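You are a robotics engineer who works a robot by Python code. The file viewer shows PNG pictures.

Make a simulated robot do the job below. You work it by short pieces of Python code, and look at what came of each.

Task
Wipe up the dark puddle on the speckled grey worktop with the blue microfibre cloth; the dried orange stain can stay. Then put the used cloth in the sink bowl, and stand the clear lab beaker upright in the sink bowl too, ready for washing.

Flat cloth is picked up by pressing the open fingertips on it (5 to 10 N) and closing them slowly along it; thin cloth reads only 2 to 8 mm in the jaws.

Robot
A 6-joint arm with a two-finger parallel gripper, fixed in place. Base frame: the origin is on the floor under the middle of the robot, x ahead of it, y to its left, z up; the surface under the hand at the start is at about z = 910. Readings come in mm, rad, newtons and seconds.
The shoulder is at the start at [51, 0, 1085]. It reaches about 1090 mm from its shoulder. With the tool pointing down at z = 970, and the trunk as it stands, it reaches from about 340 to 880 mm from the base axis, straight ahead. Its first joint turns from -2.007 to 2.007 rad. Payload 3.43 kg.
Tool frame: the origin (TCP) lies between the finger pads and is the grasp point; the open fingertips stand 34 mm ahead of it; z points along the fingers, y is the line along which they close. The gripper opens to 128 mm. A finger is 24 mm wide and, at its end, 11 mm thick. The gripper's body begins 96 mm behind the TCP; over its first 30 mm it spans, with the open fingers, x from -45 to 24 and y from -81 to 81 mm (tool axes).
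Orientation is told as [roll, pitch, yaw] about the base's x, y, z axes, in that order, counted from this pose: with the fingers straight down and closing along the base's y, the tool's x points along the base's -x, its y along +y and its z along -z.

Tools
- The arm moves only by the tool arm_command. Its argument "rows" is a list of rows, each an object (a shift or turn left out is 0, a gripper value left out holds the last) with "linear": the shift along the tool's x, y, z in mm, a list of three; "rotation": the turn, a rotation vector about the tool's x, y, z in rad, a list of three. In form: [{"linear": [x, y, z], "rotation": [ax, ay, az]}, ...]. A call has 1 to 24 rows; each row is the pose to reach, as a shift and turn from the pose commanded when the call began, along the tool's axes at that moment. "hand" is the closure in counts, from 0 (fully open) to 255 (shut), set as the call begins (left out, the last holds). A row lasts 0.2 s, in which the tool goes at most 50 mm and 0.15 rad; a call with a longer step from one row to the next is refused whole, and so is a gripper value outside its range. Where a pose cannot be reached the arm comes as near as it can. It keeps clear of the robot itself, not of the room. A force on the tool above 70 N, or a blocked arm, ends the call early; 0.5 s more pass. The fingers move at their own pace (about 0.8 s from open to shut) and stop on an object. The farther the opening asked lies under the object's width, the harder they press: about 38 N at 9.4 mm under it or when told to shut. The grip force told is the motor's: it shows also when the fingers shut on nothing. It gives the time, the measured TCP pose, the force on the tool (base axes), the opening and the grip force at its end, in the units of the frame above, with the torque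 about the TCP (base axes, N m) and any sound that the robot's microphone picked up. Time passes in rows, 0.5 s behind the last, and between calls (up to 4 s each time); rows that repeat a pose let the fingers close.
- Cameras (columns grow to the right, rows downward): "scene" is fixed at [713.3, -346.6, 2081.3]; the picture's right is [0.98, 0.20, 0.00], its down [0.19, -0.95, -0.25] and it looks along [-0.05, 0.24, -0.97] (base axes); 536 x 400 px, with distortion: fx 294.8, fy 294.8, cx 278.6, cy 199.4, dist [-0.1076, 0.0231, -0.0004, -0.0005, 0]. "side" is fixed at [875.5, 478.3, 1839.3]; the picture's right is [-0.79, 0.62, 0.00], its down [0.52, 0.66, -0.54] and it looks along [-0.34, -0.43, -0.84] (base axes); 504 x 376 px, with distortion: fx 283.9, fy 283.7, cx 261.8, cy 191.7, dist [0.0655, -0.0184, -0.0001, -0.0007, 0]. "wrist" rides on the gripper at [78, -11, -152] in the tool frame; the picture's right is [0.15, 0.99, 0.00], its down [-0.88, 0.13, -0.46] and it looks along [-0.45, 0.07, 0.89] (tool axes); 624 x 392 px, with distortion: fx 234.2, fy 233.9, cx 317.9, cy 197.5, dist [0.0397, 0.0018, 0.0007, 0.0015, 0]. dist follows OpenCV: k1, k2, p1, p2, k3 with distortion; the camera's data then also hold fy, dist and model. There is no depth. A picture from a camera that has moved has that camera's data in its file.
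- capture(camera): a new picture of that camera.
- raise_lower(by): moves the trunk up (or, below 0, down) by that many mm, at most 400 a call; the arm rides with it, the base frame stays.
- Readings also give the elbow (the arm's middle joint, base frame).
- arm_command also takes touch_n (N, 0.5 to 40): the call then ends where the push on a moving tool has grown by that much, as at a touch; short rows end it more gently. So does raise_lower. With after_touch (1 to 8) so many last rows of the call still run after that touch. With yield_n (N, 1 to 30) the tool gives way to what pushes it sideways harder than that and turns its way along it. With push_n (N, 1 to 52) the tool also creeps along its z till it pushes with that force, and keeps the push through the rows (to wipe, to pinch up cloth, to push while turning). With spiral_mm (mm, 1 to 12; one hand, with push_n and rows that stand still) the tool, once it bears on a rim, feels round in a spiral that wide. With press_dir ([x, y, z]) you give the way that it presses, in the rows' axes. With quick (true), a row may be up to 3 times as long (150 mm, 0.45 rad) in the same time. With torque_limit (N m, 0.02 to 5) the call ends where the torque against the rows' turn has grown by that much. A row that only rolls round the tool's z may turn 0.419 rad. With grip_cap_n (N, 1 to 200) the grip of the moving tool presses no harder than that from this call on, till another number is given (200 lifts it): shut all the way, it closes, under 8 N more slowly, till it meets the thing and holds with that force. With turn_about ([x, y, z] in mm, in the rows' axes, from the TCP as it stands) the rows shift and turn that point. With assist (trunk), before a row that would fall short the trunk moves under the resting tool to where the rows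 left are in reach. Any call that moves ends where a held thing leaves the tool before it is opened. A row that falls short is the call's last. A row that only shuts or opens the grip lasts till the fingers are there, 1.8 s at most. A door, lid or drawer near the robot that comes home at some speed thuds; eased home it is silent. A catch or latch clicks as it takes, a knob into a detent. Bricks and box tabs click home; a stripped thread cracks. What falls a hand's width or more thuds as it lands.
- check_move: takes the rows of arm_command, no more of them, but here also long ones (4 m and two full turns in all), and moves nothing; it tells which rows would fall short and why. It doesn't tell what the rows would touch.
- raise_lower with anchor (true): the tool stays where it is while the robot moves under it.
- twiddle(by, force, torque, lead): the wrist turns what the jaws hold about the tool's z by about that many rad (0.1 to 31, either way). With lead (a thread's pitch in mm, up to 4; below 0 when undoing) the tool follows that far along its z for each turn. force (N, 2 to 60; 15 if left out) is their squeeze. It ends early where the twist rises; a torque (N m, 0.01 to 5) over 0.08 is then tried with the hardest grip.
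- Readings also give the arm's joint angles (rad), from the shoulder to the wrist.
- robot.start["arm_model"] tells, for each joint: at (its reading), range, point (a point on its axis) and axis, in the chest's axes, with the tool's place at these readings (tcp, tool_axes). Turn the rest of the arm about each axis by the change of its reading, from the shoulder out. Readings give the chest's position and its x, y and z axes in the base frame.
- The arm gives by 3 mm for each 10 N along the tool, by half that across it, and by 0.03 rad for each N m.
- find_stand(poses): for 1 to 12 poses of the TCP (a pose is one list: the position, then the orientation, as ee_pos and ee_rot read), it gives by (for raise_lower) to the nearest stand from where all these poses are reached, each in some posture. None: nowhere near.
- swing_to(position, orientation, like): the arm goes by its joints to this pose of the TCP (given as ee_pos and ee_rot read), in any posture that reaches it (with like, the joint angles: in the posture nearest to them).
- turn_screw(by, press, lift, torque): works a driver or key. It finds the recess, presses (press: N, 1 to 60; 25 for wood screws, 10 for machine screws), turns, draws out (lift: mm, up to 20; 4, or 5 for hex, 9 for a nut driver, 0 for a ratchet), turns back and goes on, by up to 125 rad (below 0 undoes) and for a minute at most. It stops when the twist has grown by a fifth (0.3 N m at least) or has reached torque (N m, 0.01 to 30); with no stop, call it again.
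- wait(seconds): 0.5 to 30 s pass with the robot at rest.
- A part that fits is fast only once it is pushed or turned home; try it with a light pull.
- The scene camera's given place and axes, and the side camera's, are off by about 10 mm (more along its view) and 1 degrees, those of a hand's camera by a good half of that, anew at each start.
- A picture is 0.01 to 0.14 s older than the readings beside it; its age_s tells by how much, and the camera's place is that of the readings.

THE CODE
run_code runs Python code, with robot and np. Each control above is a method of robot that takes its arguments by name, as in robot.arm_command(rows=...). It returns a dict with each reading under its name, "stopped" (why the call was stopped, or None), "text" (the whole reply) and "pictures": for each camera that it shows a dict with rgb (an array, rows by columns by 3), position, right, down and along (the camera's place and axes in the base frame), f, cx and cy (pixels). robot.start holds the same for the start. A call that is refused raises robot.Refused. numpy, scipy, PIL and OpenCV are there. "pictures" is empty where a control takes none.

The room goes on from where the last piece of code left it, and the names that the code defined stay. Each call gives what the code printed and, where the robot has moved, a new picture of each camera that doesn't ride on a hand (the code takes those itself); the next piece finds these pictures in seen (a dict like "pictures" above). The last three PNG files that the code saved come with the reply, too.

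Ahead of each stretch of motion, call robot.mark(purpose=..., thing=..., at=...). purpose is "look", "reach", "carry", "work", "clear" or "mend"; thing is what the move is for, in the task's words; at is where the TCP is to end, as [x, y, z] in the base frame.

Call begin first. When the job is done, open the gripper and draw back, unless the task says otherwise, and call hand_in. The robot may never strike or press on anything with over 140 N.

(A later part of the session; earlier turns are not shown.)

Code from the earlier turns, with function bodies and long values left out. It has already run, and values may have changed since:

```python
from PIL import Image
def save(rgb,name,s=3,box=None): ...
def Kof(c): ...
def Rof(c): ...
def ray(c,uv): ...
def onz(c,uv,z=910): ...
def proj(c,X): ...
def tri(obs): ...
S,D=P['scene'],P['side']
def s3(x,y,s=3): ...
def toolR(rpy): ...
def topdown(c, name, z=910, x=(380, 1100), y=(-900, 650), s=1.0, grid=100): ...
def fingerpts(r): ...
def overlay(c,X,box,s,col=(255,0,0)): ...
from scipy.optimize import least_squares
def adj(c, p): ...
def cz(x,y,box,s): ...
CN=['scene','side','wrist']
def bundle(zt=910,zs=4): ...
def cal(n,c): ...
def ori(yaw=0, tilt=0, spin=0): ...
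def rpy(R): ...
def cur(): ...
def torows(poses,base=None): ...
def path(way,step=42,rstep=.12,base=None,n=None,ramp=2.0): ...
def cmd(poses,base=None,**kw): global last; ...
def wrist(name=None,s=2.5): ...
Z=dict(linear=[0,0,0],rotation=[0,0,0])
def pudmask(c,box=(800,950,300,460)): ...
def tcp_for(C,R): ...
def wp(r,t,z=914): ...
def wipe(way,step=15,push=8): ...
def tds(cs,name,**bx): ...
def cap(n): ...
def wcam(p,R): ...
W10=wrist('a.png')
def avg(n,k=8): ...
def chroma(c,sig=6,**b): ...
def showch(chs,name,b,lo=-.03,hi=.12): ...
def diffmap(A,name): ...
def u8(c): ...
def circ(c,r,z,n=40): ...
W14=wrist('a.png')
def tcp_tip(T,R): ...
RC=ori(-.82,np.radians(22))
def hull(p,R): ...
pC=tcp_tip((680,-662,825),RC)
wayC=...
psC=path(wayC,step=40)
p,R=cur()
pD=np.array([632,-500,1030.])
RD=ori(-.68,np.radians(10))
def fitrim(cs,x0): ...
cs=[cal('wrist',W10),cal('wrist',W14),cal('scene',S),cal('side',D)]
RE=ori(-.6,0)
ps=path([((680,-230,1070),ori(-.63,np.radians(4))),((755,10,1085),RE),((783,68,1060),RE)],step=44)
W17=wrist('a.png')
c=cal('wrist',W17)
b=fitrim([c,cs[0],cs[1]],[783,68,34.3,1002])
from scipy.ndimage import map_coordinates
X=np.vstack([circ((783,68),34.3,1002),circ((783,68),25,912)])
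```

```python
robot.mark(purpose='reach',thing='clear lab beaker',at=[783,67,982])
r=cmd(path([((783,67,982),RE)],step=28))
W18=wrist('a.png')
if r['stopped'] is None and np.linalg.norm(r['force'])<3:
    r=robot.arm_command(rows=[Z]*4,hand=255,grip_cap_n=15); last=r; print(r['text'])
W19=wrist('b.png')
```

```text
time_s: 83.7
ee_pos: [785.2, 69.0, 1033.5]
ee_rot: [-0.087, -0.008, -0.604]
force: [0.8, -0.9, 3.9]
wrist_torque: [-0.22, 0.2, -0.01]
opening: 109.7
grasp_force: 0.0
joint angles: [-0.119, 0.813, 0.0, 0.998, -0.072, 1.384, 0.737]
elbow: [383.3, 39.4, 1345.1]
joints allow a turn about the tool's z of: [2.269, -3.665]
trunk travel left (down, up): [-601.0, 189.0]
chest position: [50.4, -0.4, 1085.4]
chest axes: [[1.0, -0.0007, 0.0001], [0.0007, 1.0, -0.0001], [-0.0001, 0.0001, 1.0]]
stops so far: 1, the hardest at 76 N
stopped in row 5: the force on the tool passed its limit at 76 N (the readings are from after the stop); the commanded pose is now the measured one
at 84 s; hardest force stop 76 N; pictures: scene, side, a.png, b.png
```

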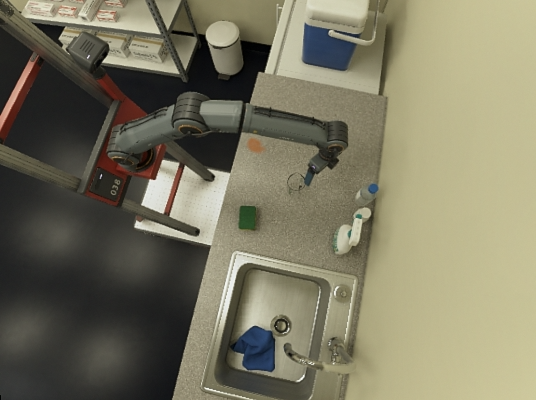

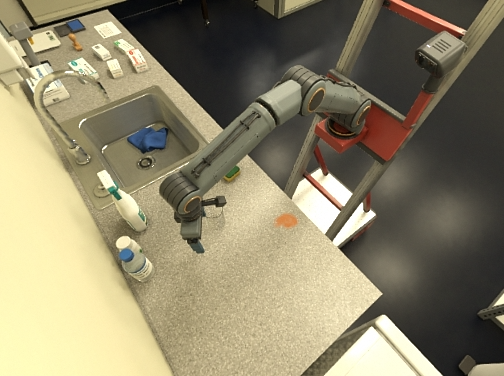

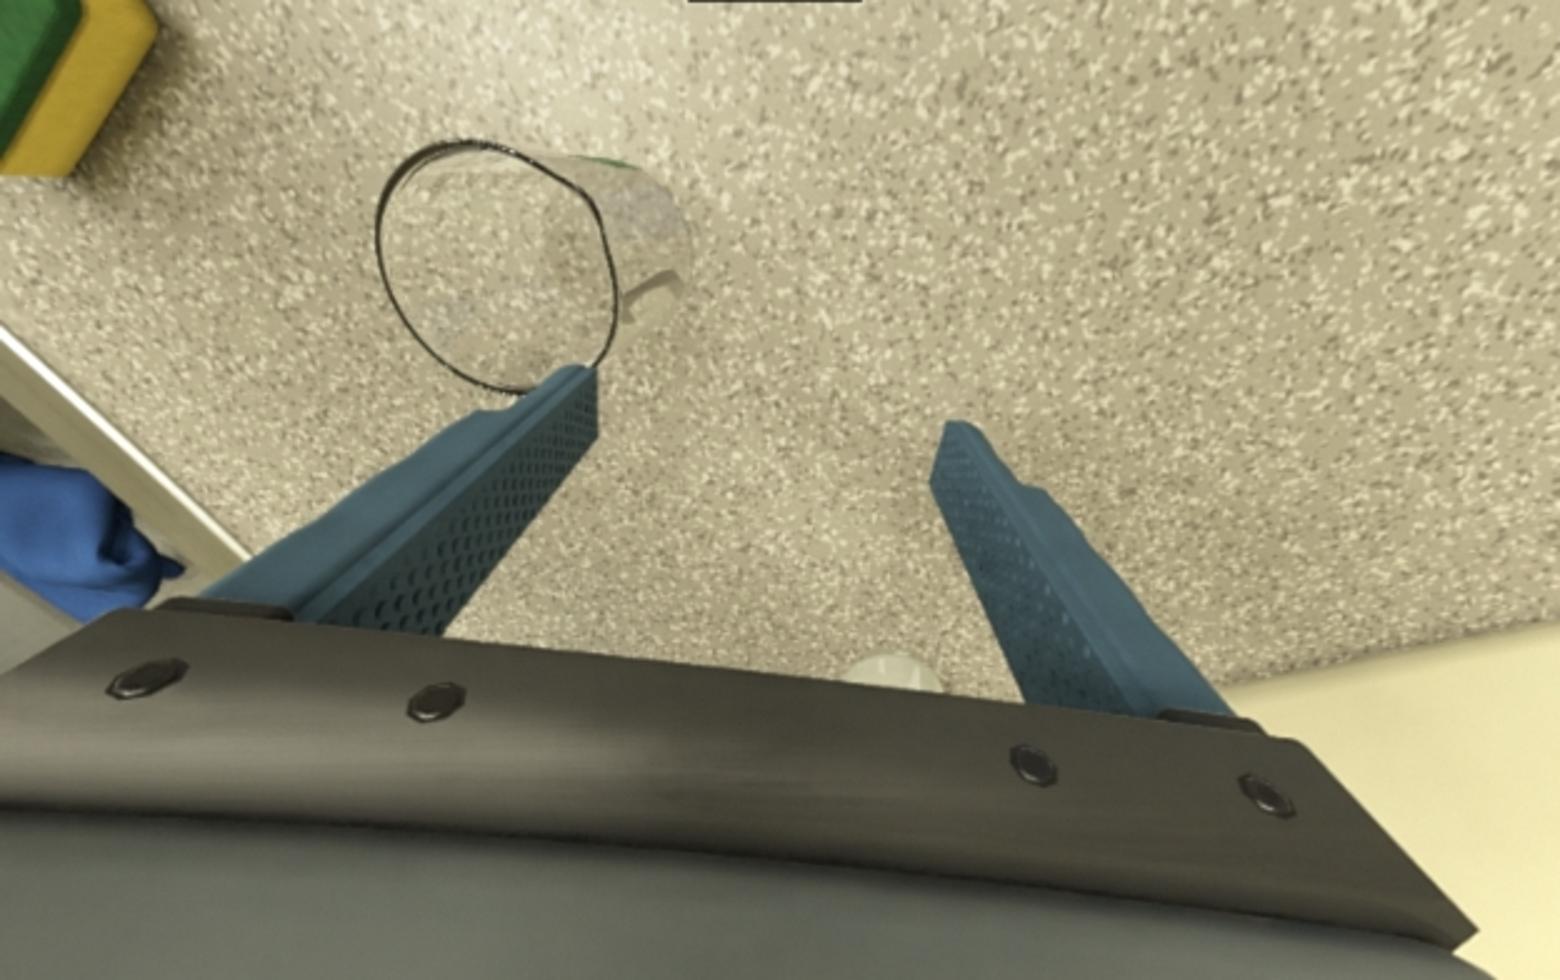

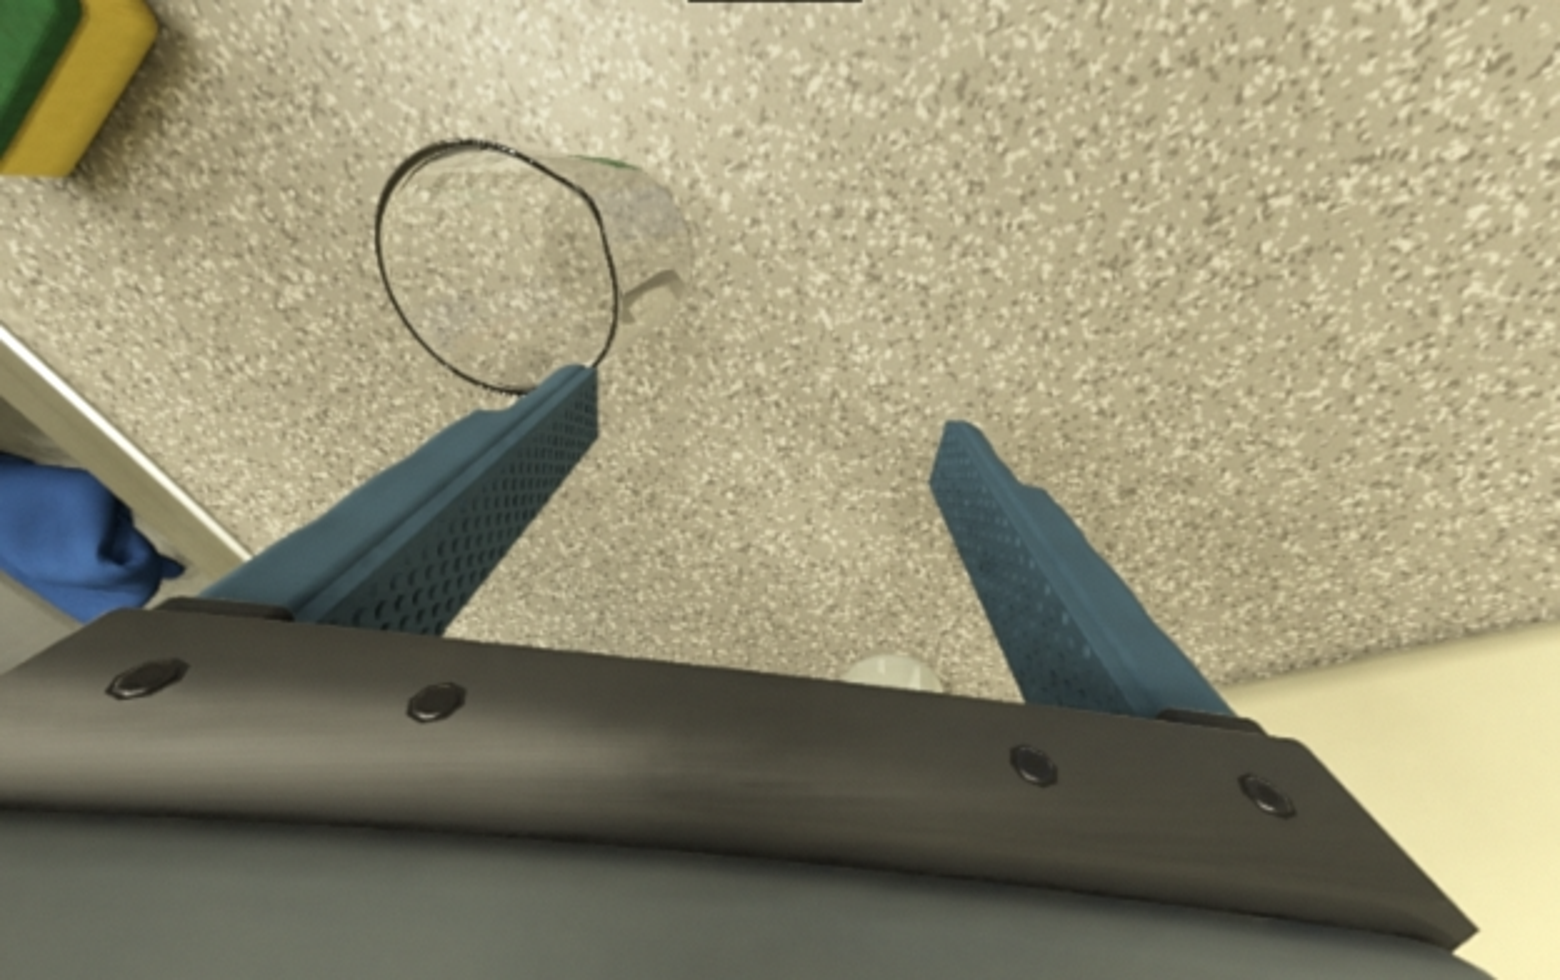

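```python
A20=[avg(n,4) for n in CN]
c=A20[2]
g=onz(c,s3(497,266,2.5),1002); print(g)
b=fitrim([c],[g[0],g[1],34.2,1002]); print('wrist only',b)
b=fitrim([c,A20[0]],[g[0],g[1],34.2,1002]); print('wrist+scene',b)
print(fingerpts(last))
X=np.vstack([circ(b[:2],b[2],b[3]),circ(b[:2],26,912),circ(b[:2],33,918)])
Image.fromarray(np.hstack([overlay(u8(A20[0]),X,(275,155,335,210),14),overlay(u8(A20[1]),X,(185,185,245,240),14)])).save('a.png')
Image.fromarray(np.hstack([overlay(u8(c),X,(135,40,295,190),6),overlay(u8(c),X[:1],(135,40,295,190),6)])).save('b.png')
Image.fromarray(np.hstack([overlay(u8(A20[0]),X[:1],(275,155,335,210),14),overlay(u8(A20[1]),X[:1],(185,185,245,240),14)])).save('c.png')
```

```text
[ 707.5   16.  1002. ]
wrist only [ 585.4   18.7   38.1 1046.5]
wrist+scene [420.6  39.7  -0.  916.2]
[[ 762.6   14.6 1004.5]
 [ 742.8   28.3 1004.3]
 [ 736.6   19.3 1005.3]
 [ 756.3    5.6 1005.4]
 [ 824.7  104.6  995. ]
 [ 804.9  118.2  994.8]
 [ 811.2  127.2  993.8]
 [ 830.9  113.6  994. ]]
at 84 s; pictures: a.png, b.png, c.png
```

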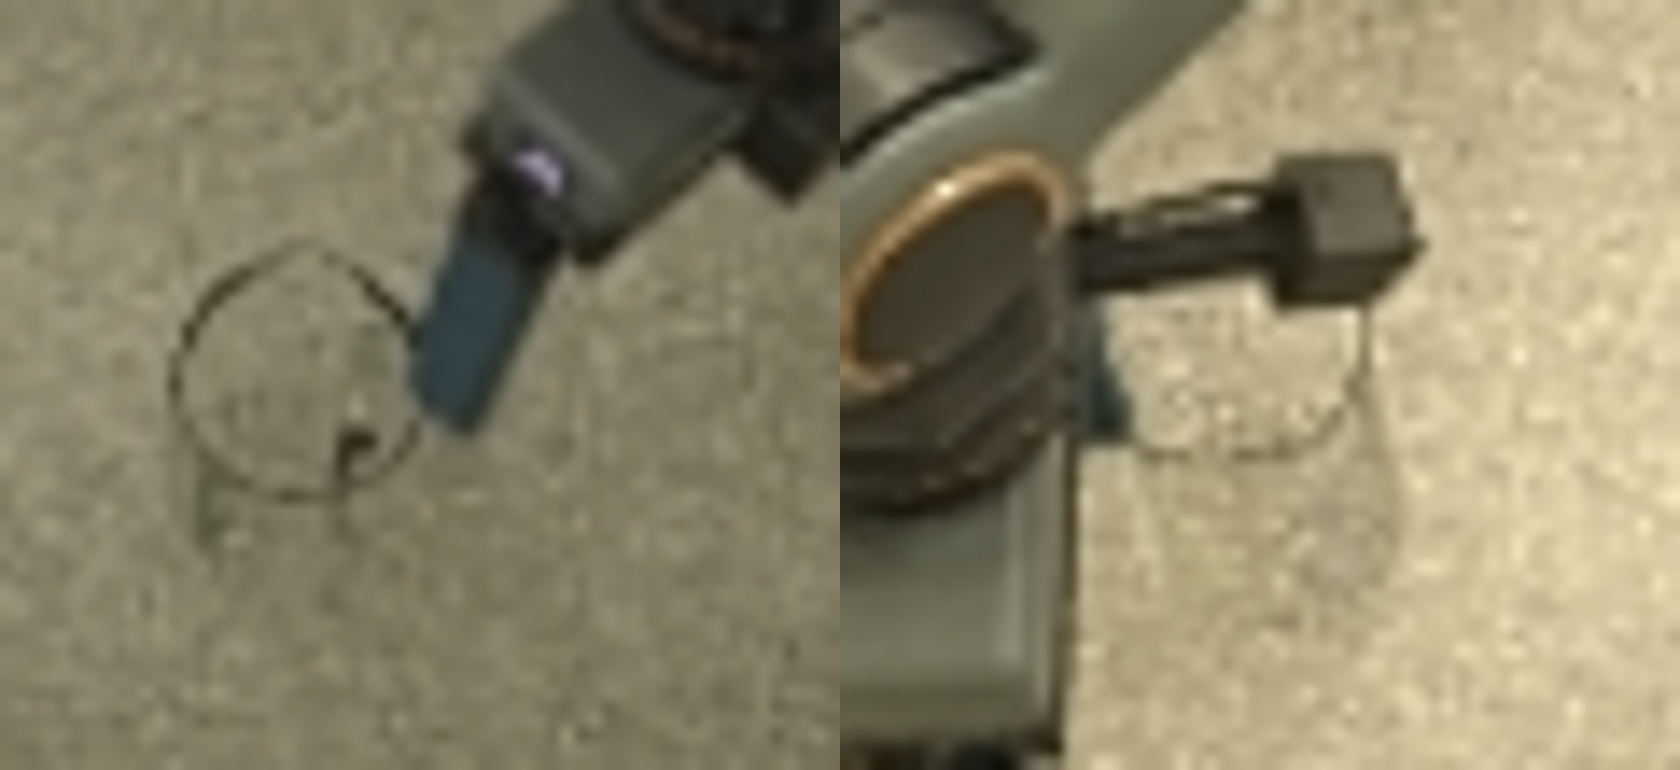

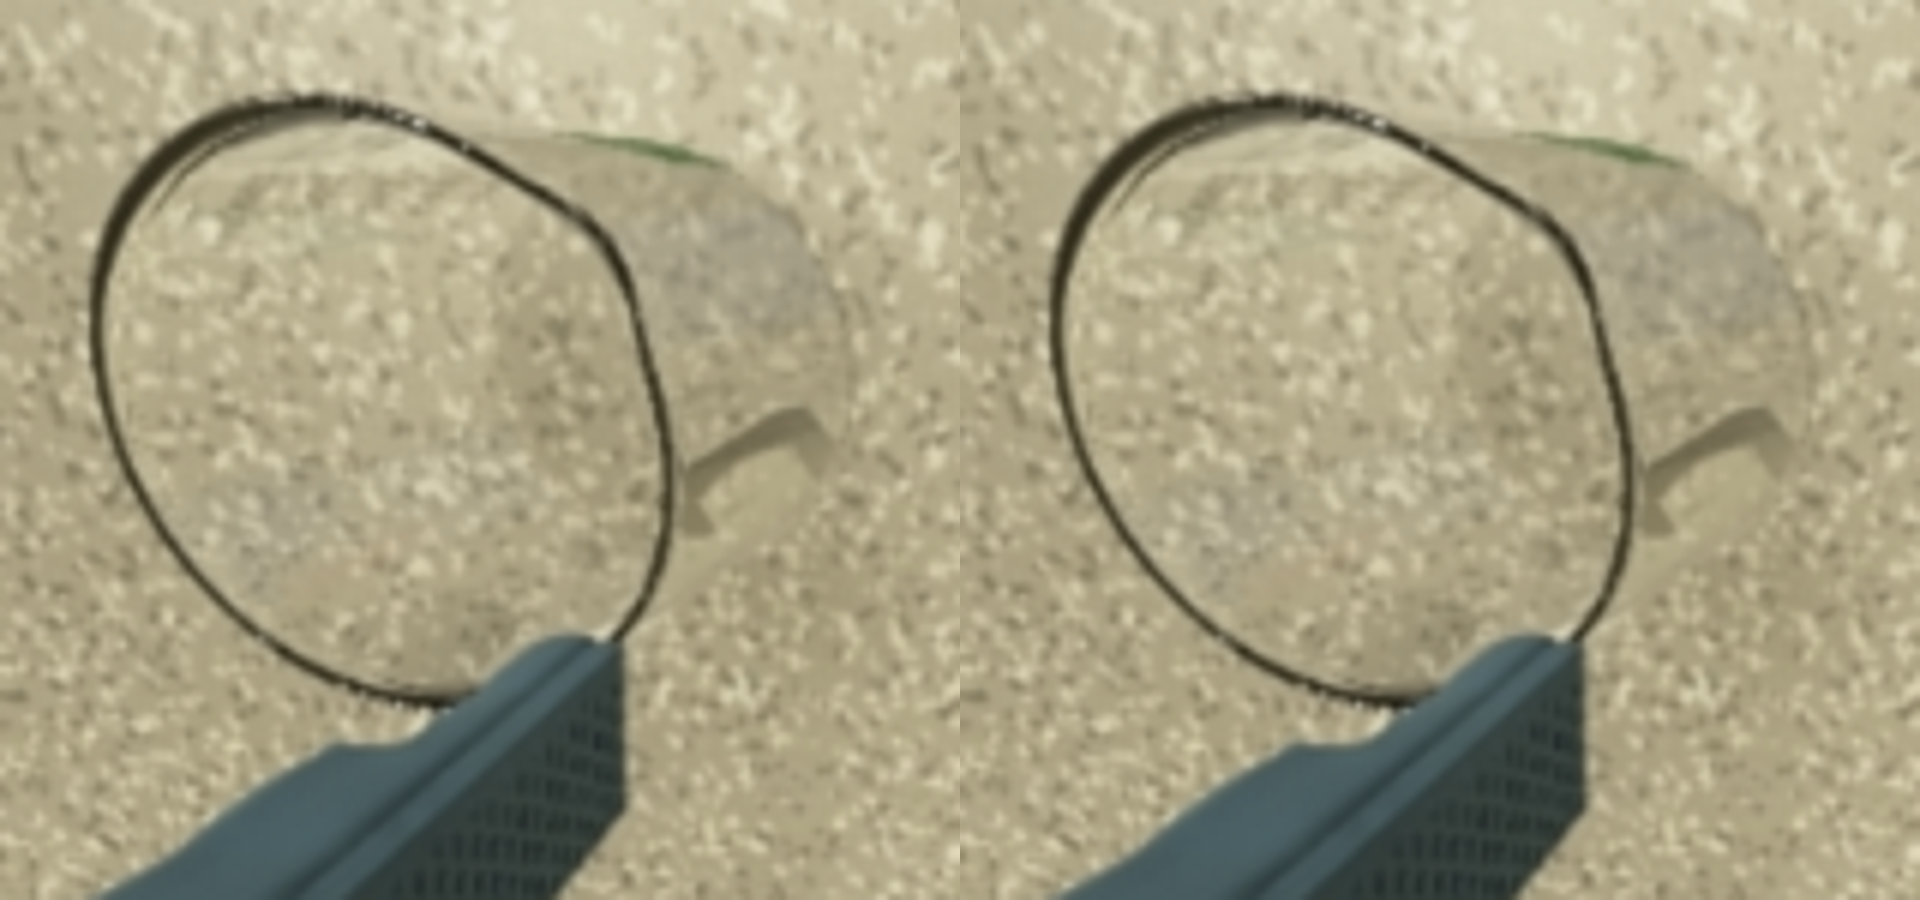

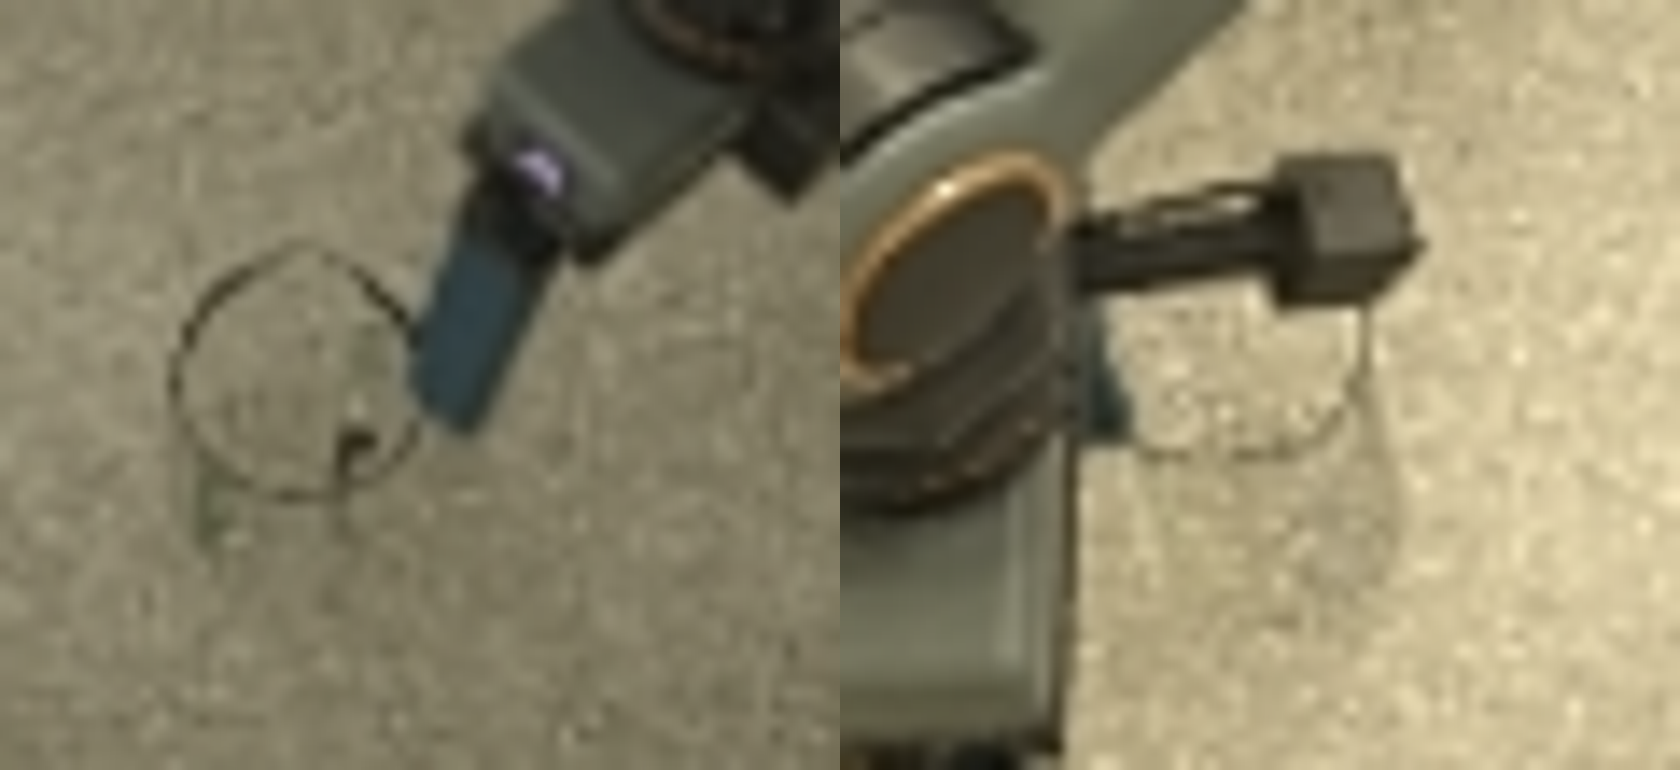

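```python
def fitpts(obs,x0):
    def res(x):
        n=np.array([x[4],x[5],1.]); n/=np.linalg.norm(n); o=[]
        for c,uvs in obs:
            for uv in uvs:
                d=ray(c,uv); p=c['position']; X=p+d*((x[:3]-p)@n)/(d@n)
                o.append(np.linalg.norm(X-x[:3])-x[3])
        return np.array(o+[(x[3]-34.2)*3])
    s=least_squares(res,x0); return s.x,s.fun
ow=[cz(*q,(135,40),6) for q in [(95,320),(105,245),(150,170),(220,115),(310,98),(400,117),(130,480),(190,570),(270,645),(360,692),(440,706),(620,632),(660,560),(669,490)]]
os_=[cz(*q,(275,155),14) for q in [(175,380),(185,335),(215,290),(190,440),(230,480),(290,497),(350,490),(400,460),(400,325)]]
od=[cz(q[0]-840,q[1],(185,185),14) for q in [(1367,320),(1360,380),(1330,420),(1160,458)]]
x,f=fitpts([(A20[2],ow),(A20[0],os_),(A20[1],od)],np.array([707,16,1002,34.2,0,0.]))
print(x[:4],np.degrees(x[4:]),f)
x,f=fitpts([(A20[2],ow)],np.array([707,16,1002,34.2,0,0.]))
print(x[:4],np.degrees(x[4:]),f)
b=x[:2]
X=np.vstack([circ(b,34.2,x[2]),circ(b,33,916)])
Image.fromarray(np.hstack([overlay(u8(A20[0]),X,(275,155,335,210),14),overlay(u8(A20[1]),X,(185,185,245,240),14)])).save('a.png')
Image.fromarray(overlay(u8(c),X,(135,40,295,190),6)).save('b.png')
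save(u8(A20[0])['rgb'],'c.png',3)
```

```text
[ 709.4   14.6 1001.    34.5] [-3.3  5.5] [-0.4 -0.2 -0.7 -0.7 -1.1 -1.9 -0.2 -0.2  0.3  1.   1.1  1.2  0.8 -0.2
  0.8  1.3  3.1  0.8  0.4 -0.7 -0.6  0.2 -2.1  0.5  0.6 -0.2 -0.   1. ]
[ 711.1   14.9 1003.7   34.2] [-0.4  1.8] [-0.1  0.1 -0.2  0.1  0.2 -0.2  0.1 -0.1  0.1  0.1 -0.2 -0.1  0.2 -0.1
 -0. ]
at 84 s; pictures: a.png, b.png, c.png
```

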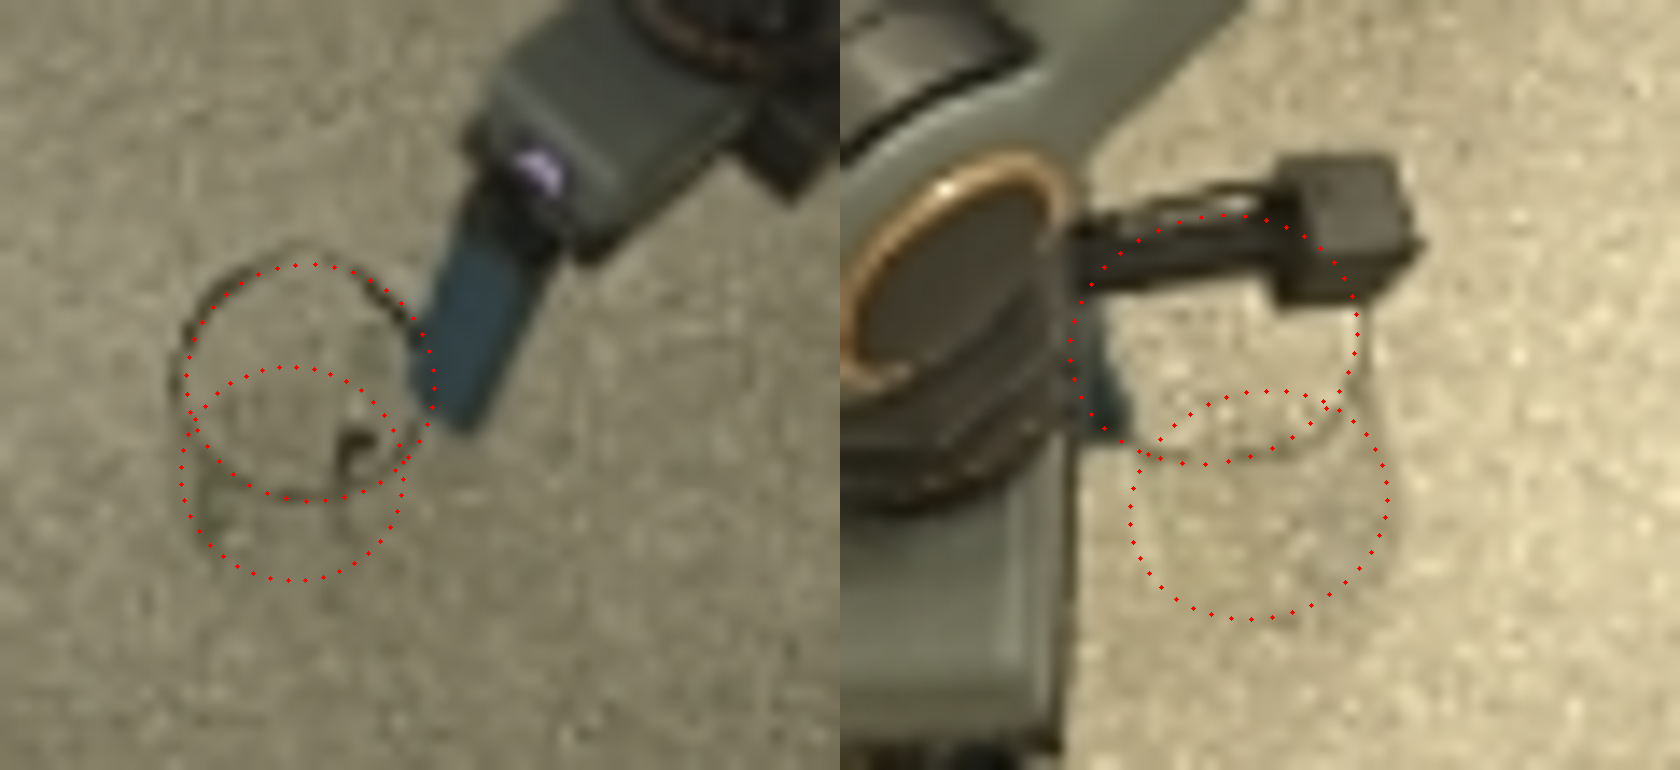

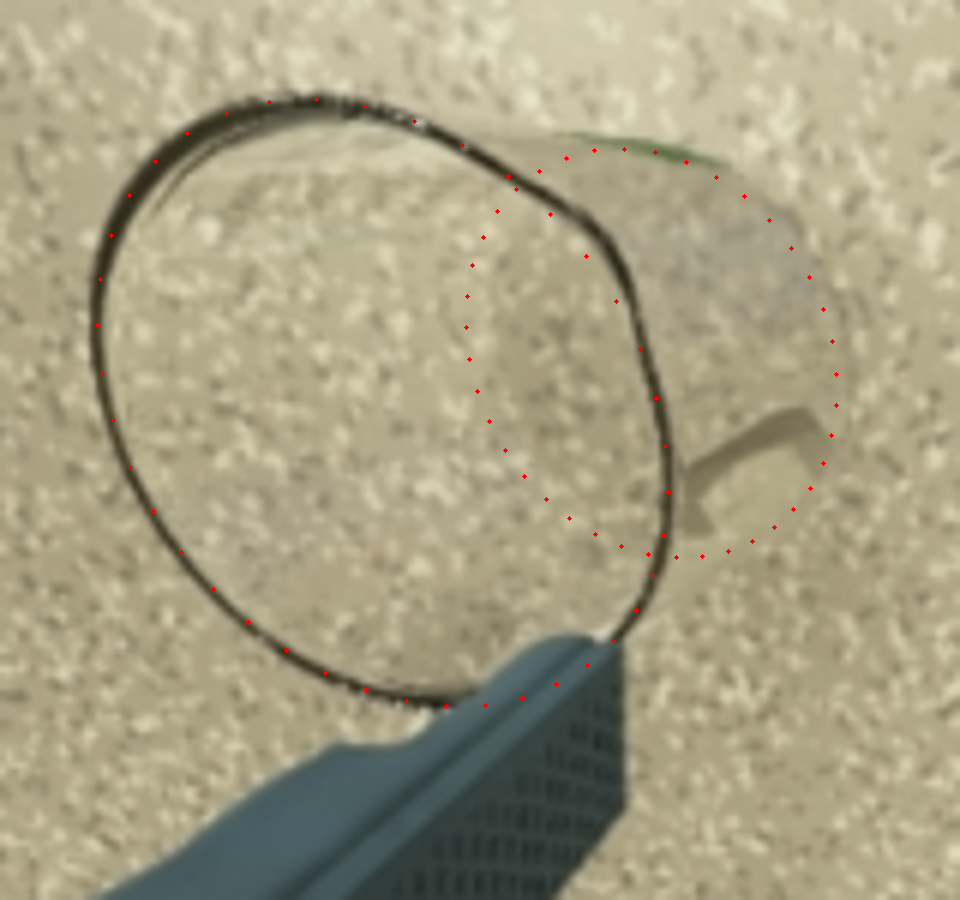

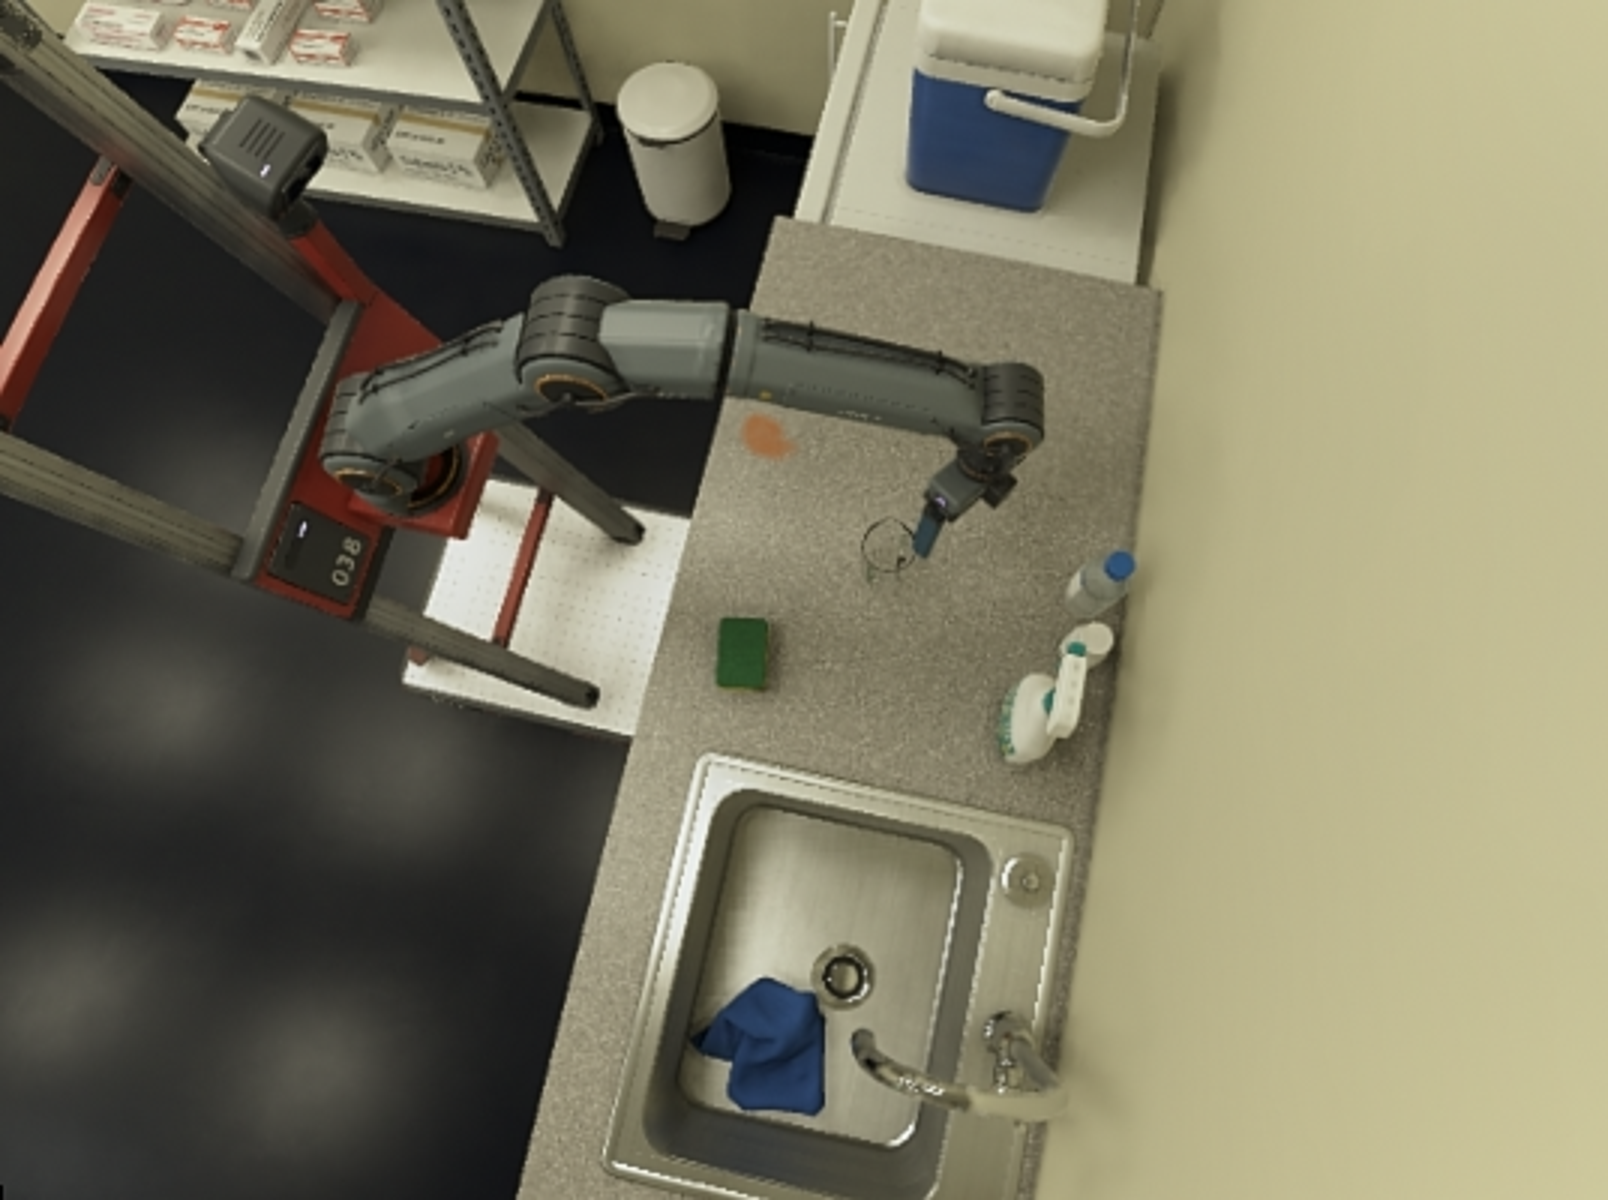

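```python
p,R=cur()
robot.mark(purpose='mend',thing='clear lab beaker',at=[709,15,1058])
ps=path([(p+[0,0,22],R),((762,53,1068),ori(-.6,0)),((709,15,1058),RE)],step=24)
r=cmd(ps)
W21=wrist('a.png')
c=cal('wrist',W21)
X=np.vstack([circ((709,15),34.2,1002.4),circ((709,15),26,912)])
Image.fromarray(overlay(c,X,(220,70,400,230),6)).save('b.png')
```

```text
time_s: 85.8
ee_pos: [709.7, 15.1, 1055.5]
ee_rot: [0.024, -0.001, -0.597]
force: [-0.4, -0.2, -0.8]
wrist_torque: [0.01, 0.0, 0.01]
opening: 109.6
grasp_force: 0.1
joint angles: [-0.014, 0.534, 0.0, 1.419, 0.021, 1.171, 0.604]
elbow: [299.8, 4.1, 1425.6]
joints allow a turn about the tool's z of: [2.269, -3.491]
trunk travel left (down, up): [-601.0, 189.0]
chest position: [50.6, -0.5, 1085.6]
chest axes: [[1.0, 0.0, -0.0001], [0.0, 1.0, 0.0], [0.0001, 0.0, 1.0]]
stops so far: 1, the hardest at 76 N
at 86 s; pictures: scene, side, a.png, b.png
```

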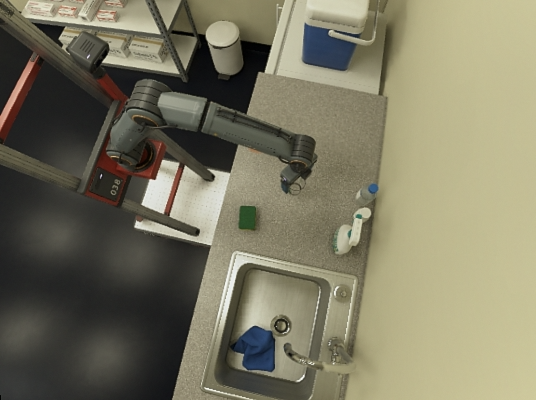

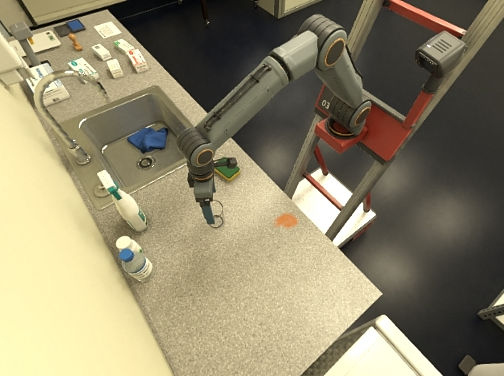

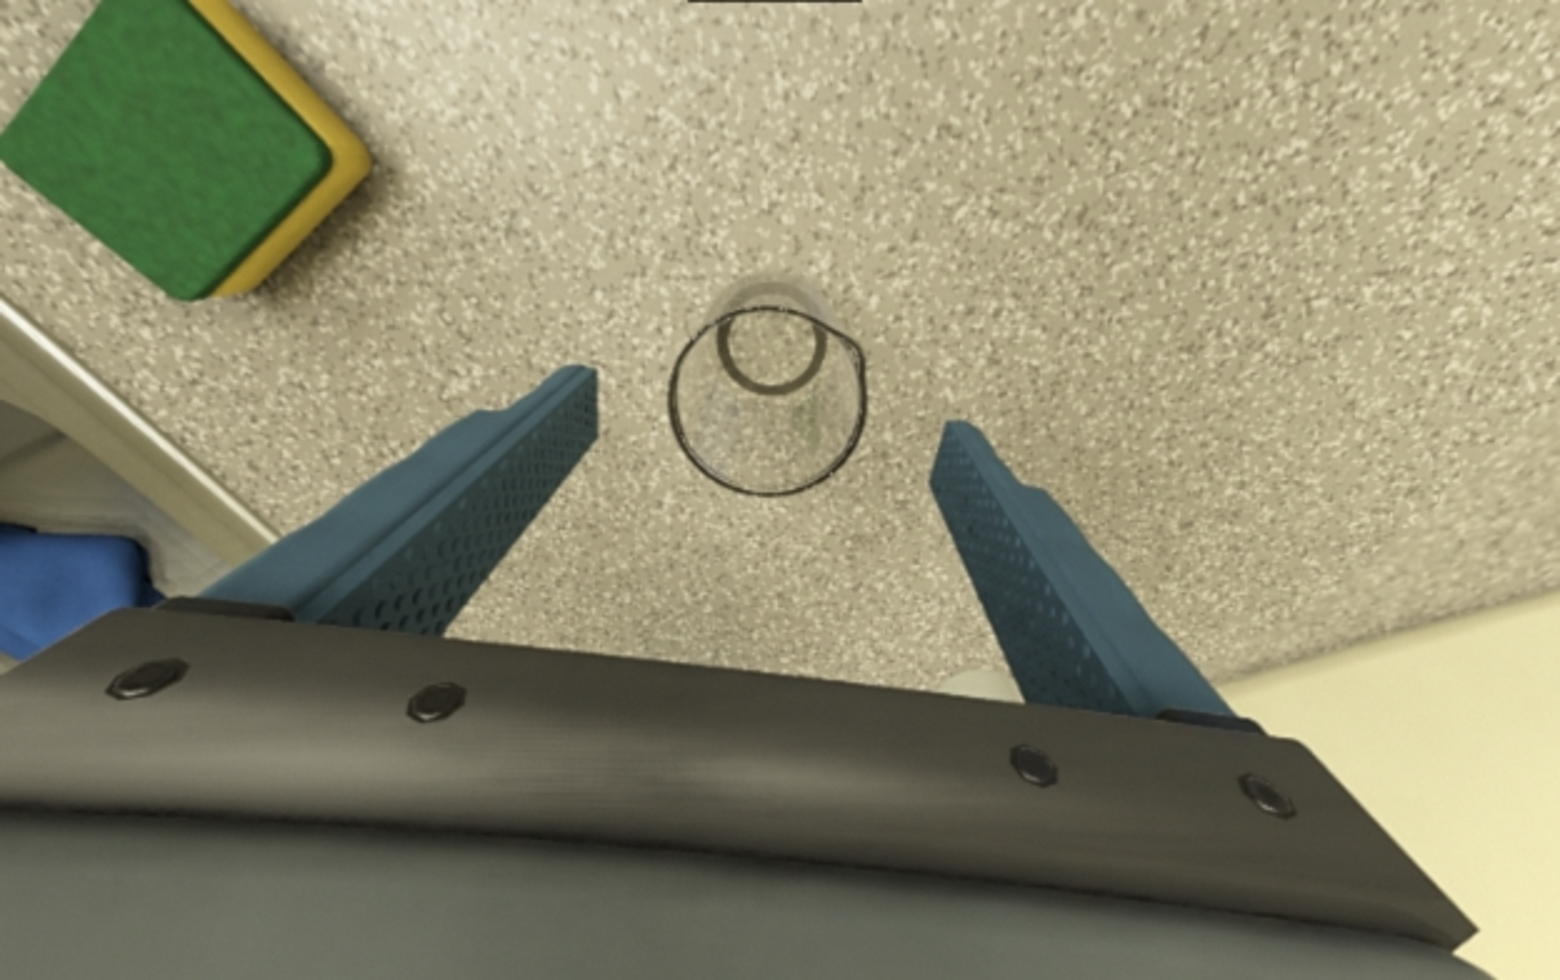

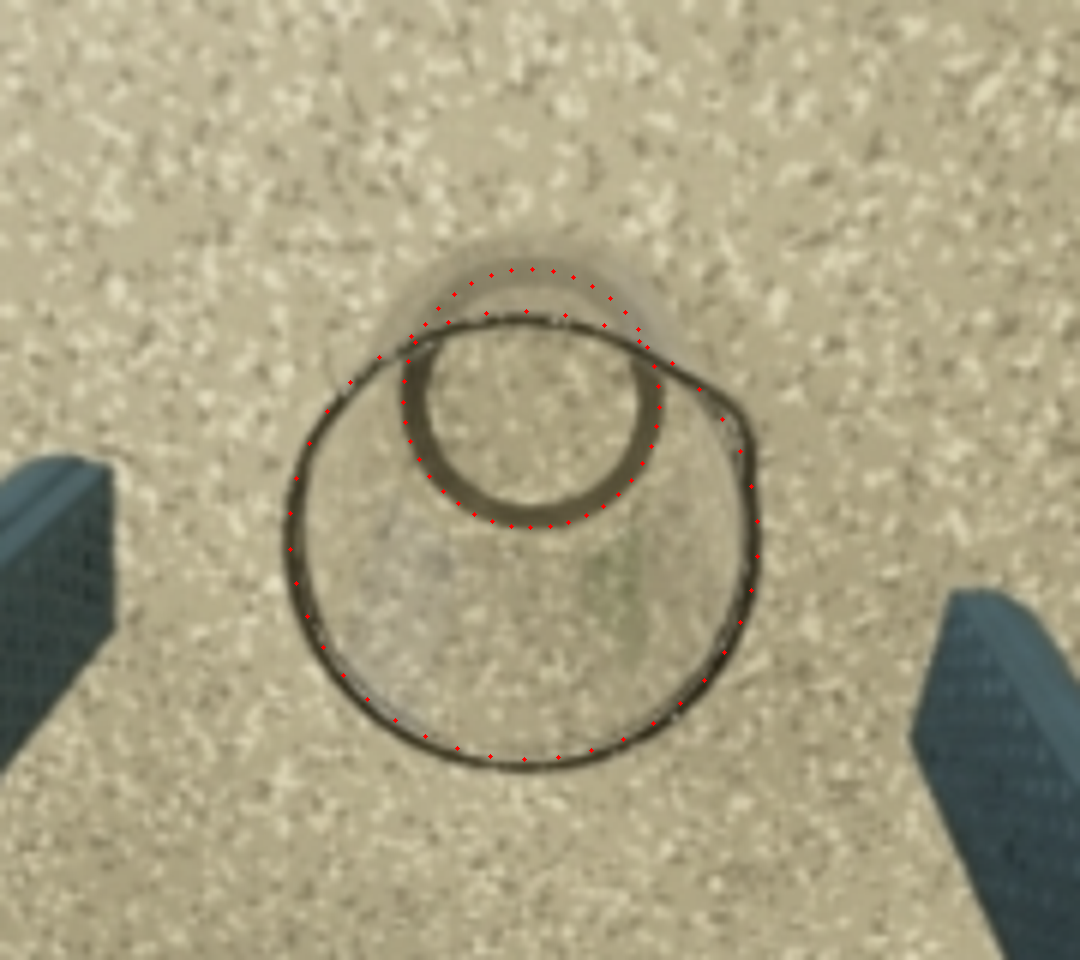

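```python
from scipy.ndimage import gaussian_filter
def rimscore(c,ctr,z):
    g=c['rgb'].astype(float).mean(2); g=gaussian_filter(g,.7)/gaussian_filter(g,4)
    best=(9,None)
    for dx in np.arange(-4,4.1,.5):
        for dy in np.arange(-4,4.1,.5):
            X=circ((ctr[0]+dx,ctr[1]+dy),34.2,z,80)
            s=map_coordinates(g,proj(c,X)[:,::-1].T,order=1).mean()
            if s<best[0]: best=(s,(ctr[0]+dx,ctr[1]+dy))
    return best
s,b=rimscore(cal('wrist',wrist()),(710,14.5),1002.4); print(s,b)
if s<0.85:
    robot.mark(purpose='reach',thing='clear lab beaker',at=[float(b[0]),float(b[1]),982])
    r=cmd([((b[0],b[1],z),RE) for z in np.linspace(1055.5,982,16)[1:]],touch_n=4)
    W22=wrist('a.png')
    s,b=rimscore(cal('wrist',W22),b,1002.4); print(s,b)
    if r['stopped'] is None and s<0.92:
        r=robot.arm_command(rows=[Z]*4,hand=255,grip_cap_n=15); last=r; print(r['text'])
        W23=wrist('b.png')
```

```text
0.643097913619921 (np.float64(710.0), np.float64(14.5))
time_s: 89.2
ee_pos: [708.5, 13.3, 981.7]
ee_rot: [0.0, -0.002, -0.598]
force: [-0.2, 0.4, 0.2]
wrist_torque: [-0.02, 0.03, -0.02]
opening: 109.6
grasp_force: 0.0
joint angles: [-0.021, 0.609, 0.0, 1.48, -0.002, 1.051, 0.62]
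elbow: [324.5, 6.8, 1403.3]
joints allow a turn about the tool's z of: [2.269, -3.491]
trunk travel left (down, up): [-601.0, 189.0]
chest position: [50.5, -0.5, 1085.6]
chest axes: [[1.0, 0.0, 0.0], [0.0, 1.0, 0.0], [0.0, 0.0, 1.0]]
stops so far: 1, the hardest at 76 N
0.6508940591198247 (np.float64(709.5), np.float64(12.5))
time_s: 92.6
ee_pos: [709.4, 13.3, 982.2]
ee_rot: [0.0, -0.002, -0.598]
force: [0.7, 1.3, -0.9]
mean force: [-0.09, -0.11, 0.21]
wrist_torque: [0.0, 0.01, -0.03]
opening: 68.8
grasp_force: 15.3
joint angles: [-0.021, 0.607, 0.0, 1.484, 0.0, 1.049, 0.618]
elbow: [324.5, 6.8, 1403.3]
joints allow a turn about the tool's z of: [2.269, -3.491]
trunk travel left (down, up): [-601.0, 189.0]
chest position: [50.6, -0.5, 1085.6]
chest axes: [[1.0, 0.0, 0.0], [0.0, 1.0, 0.0], [0.0, 0.0, 1.0]]
stops so far: 1, the hardest at 76 N
at 93 s; pictures: scene, side, a.png, b.png
```

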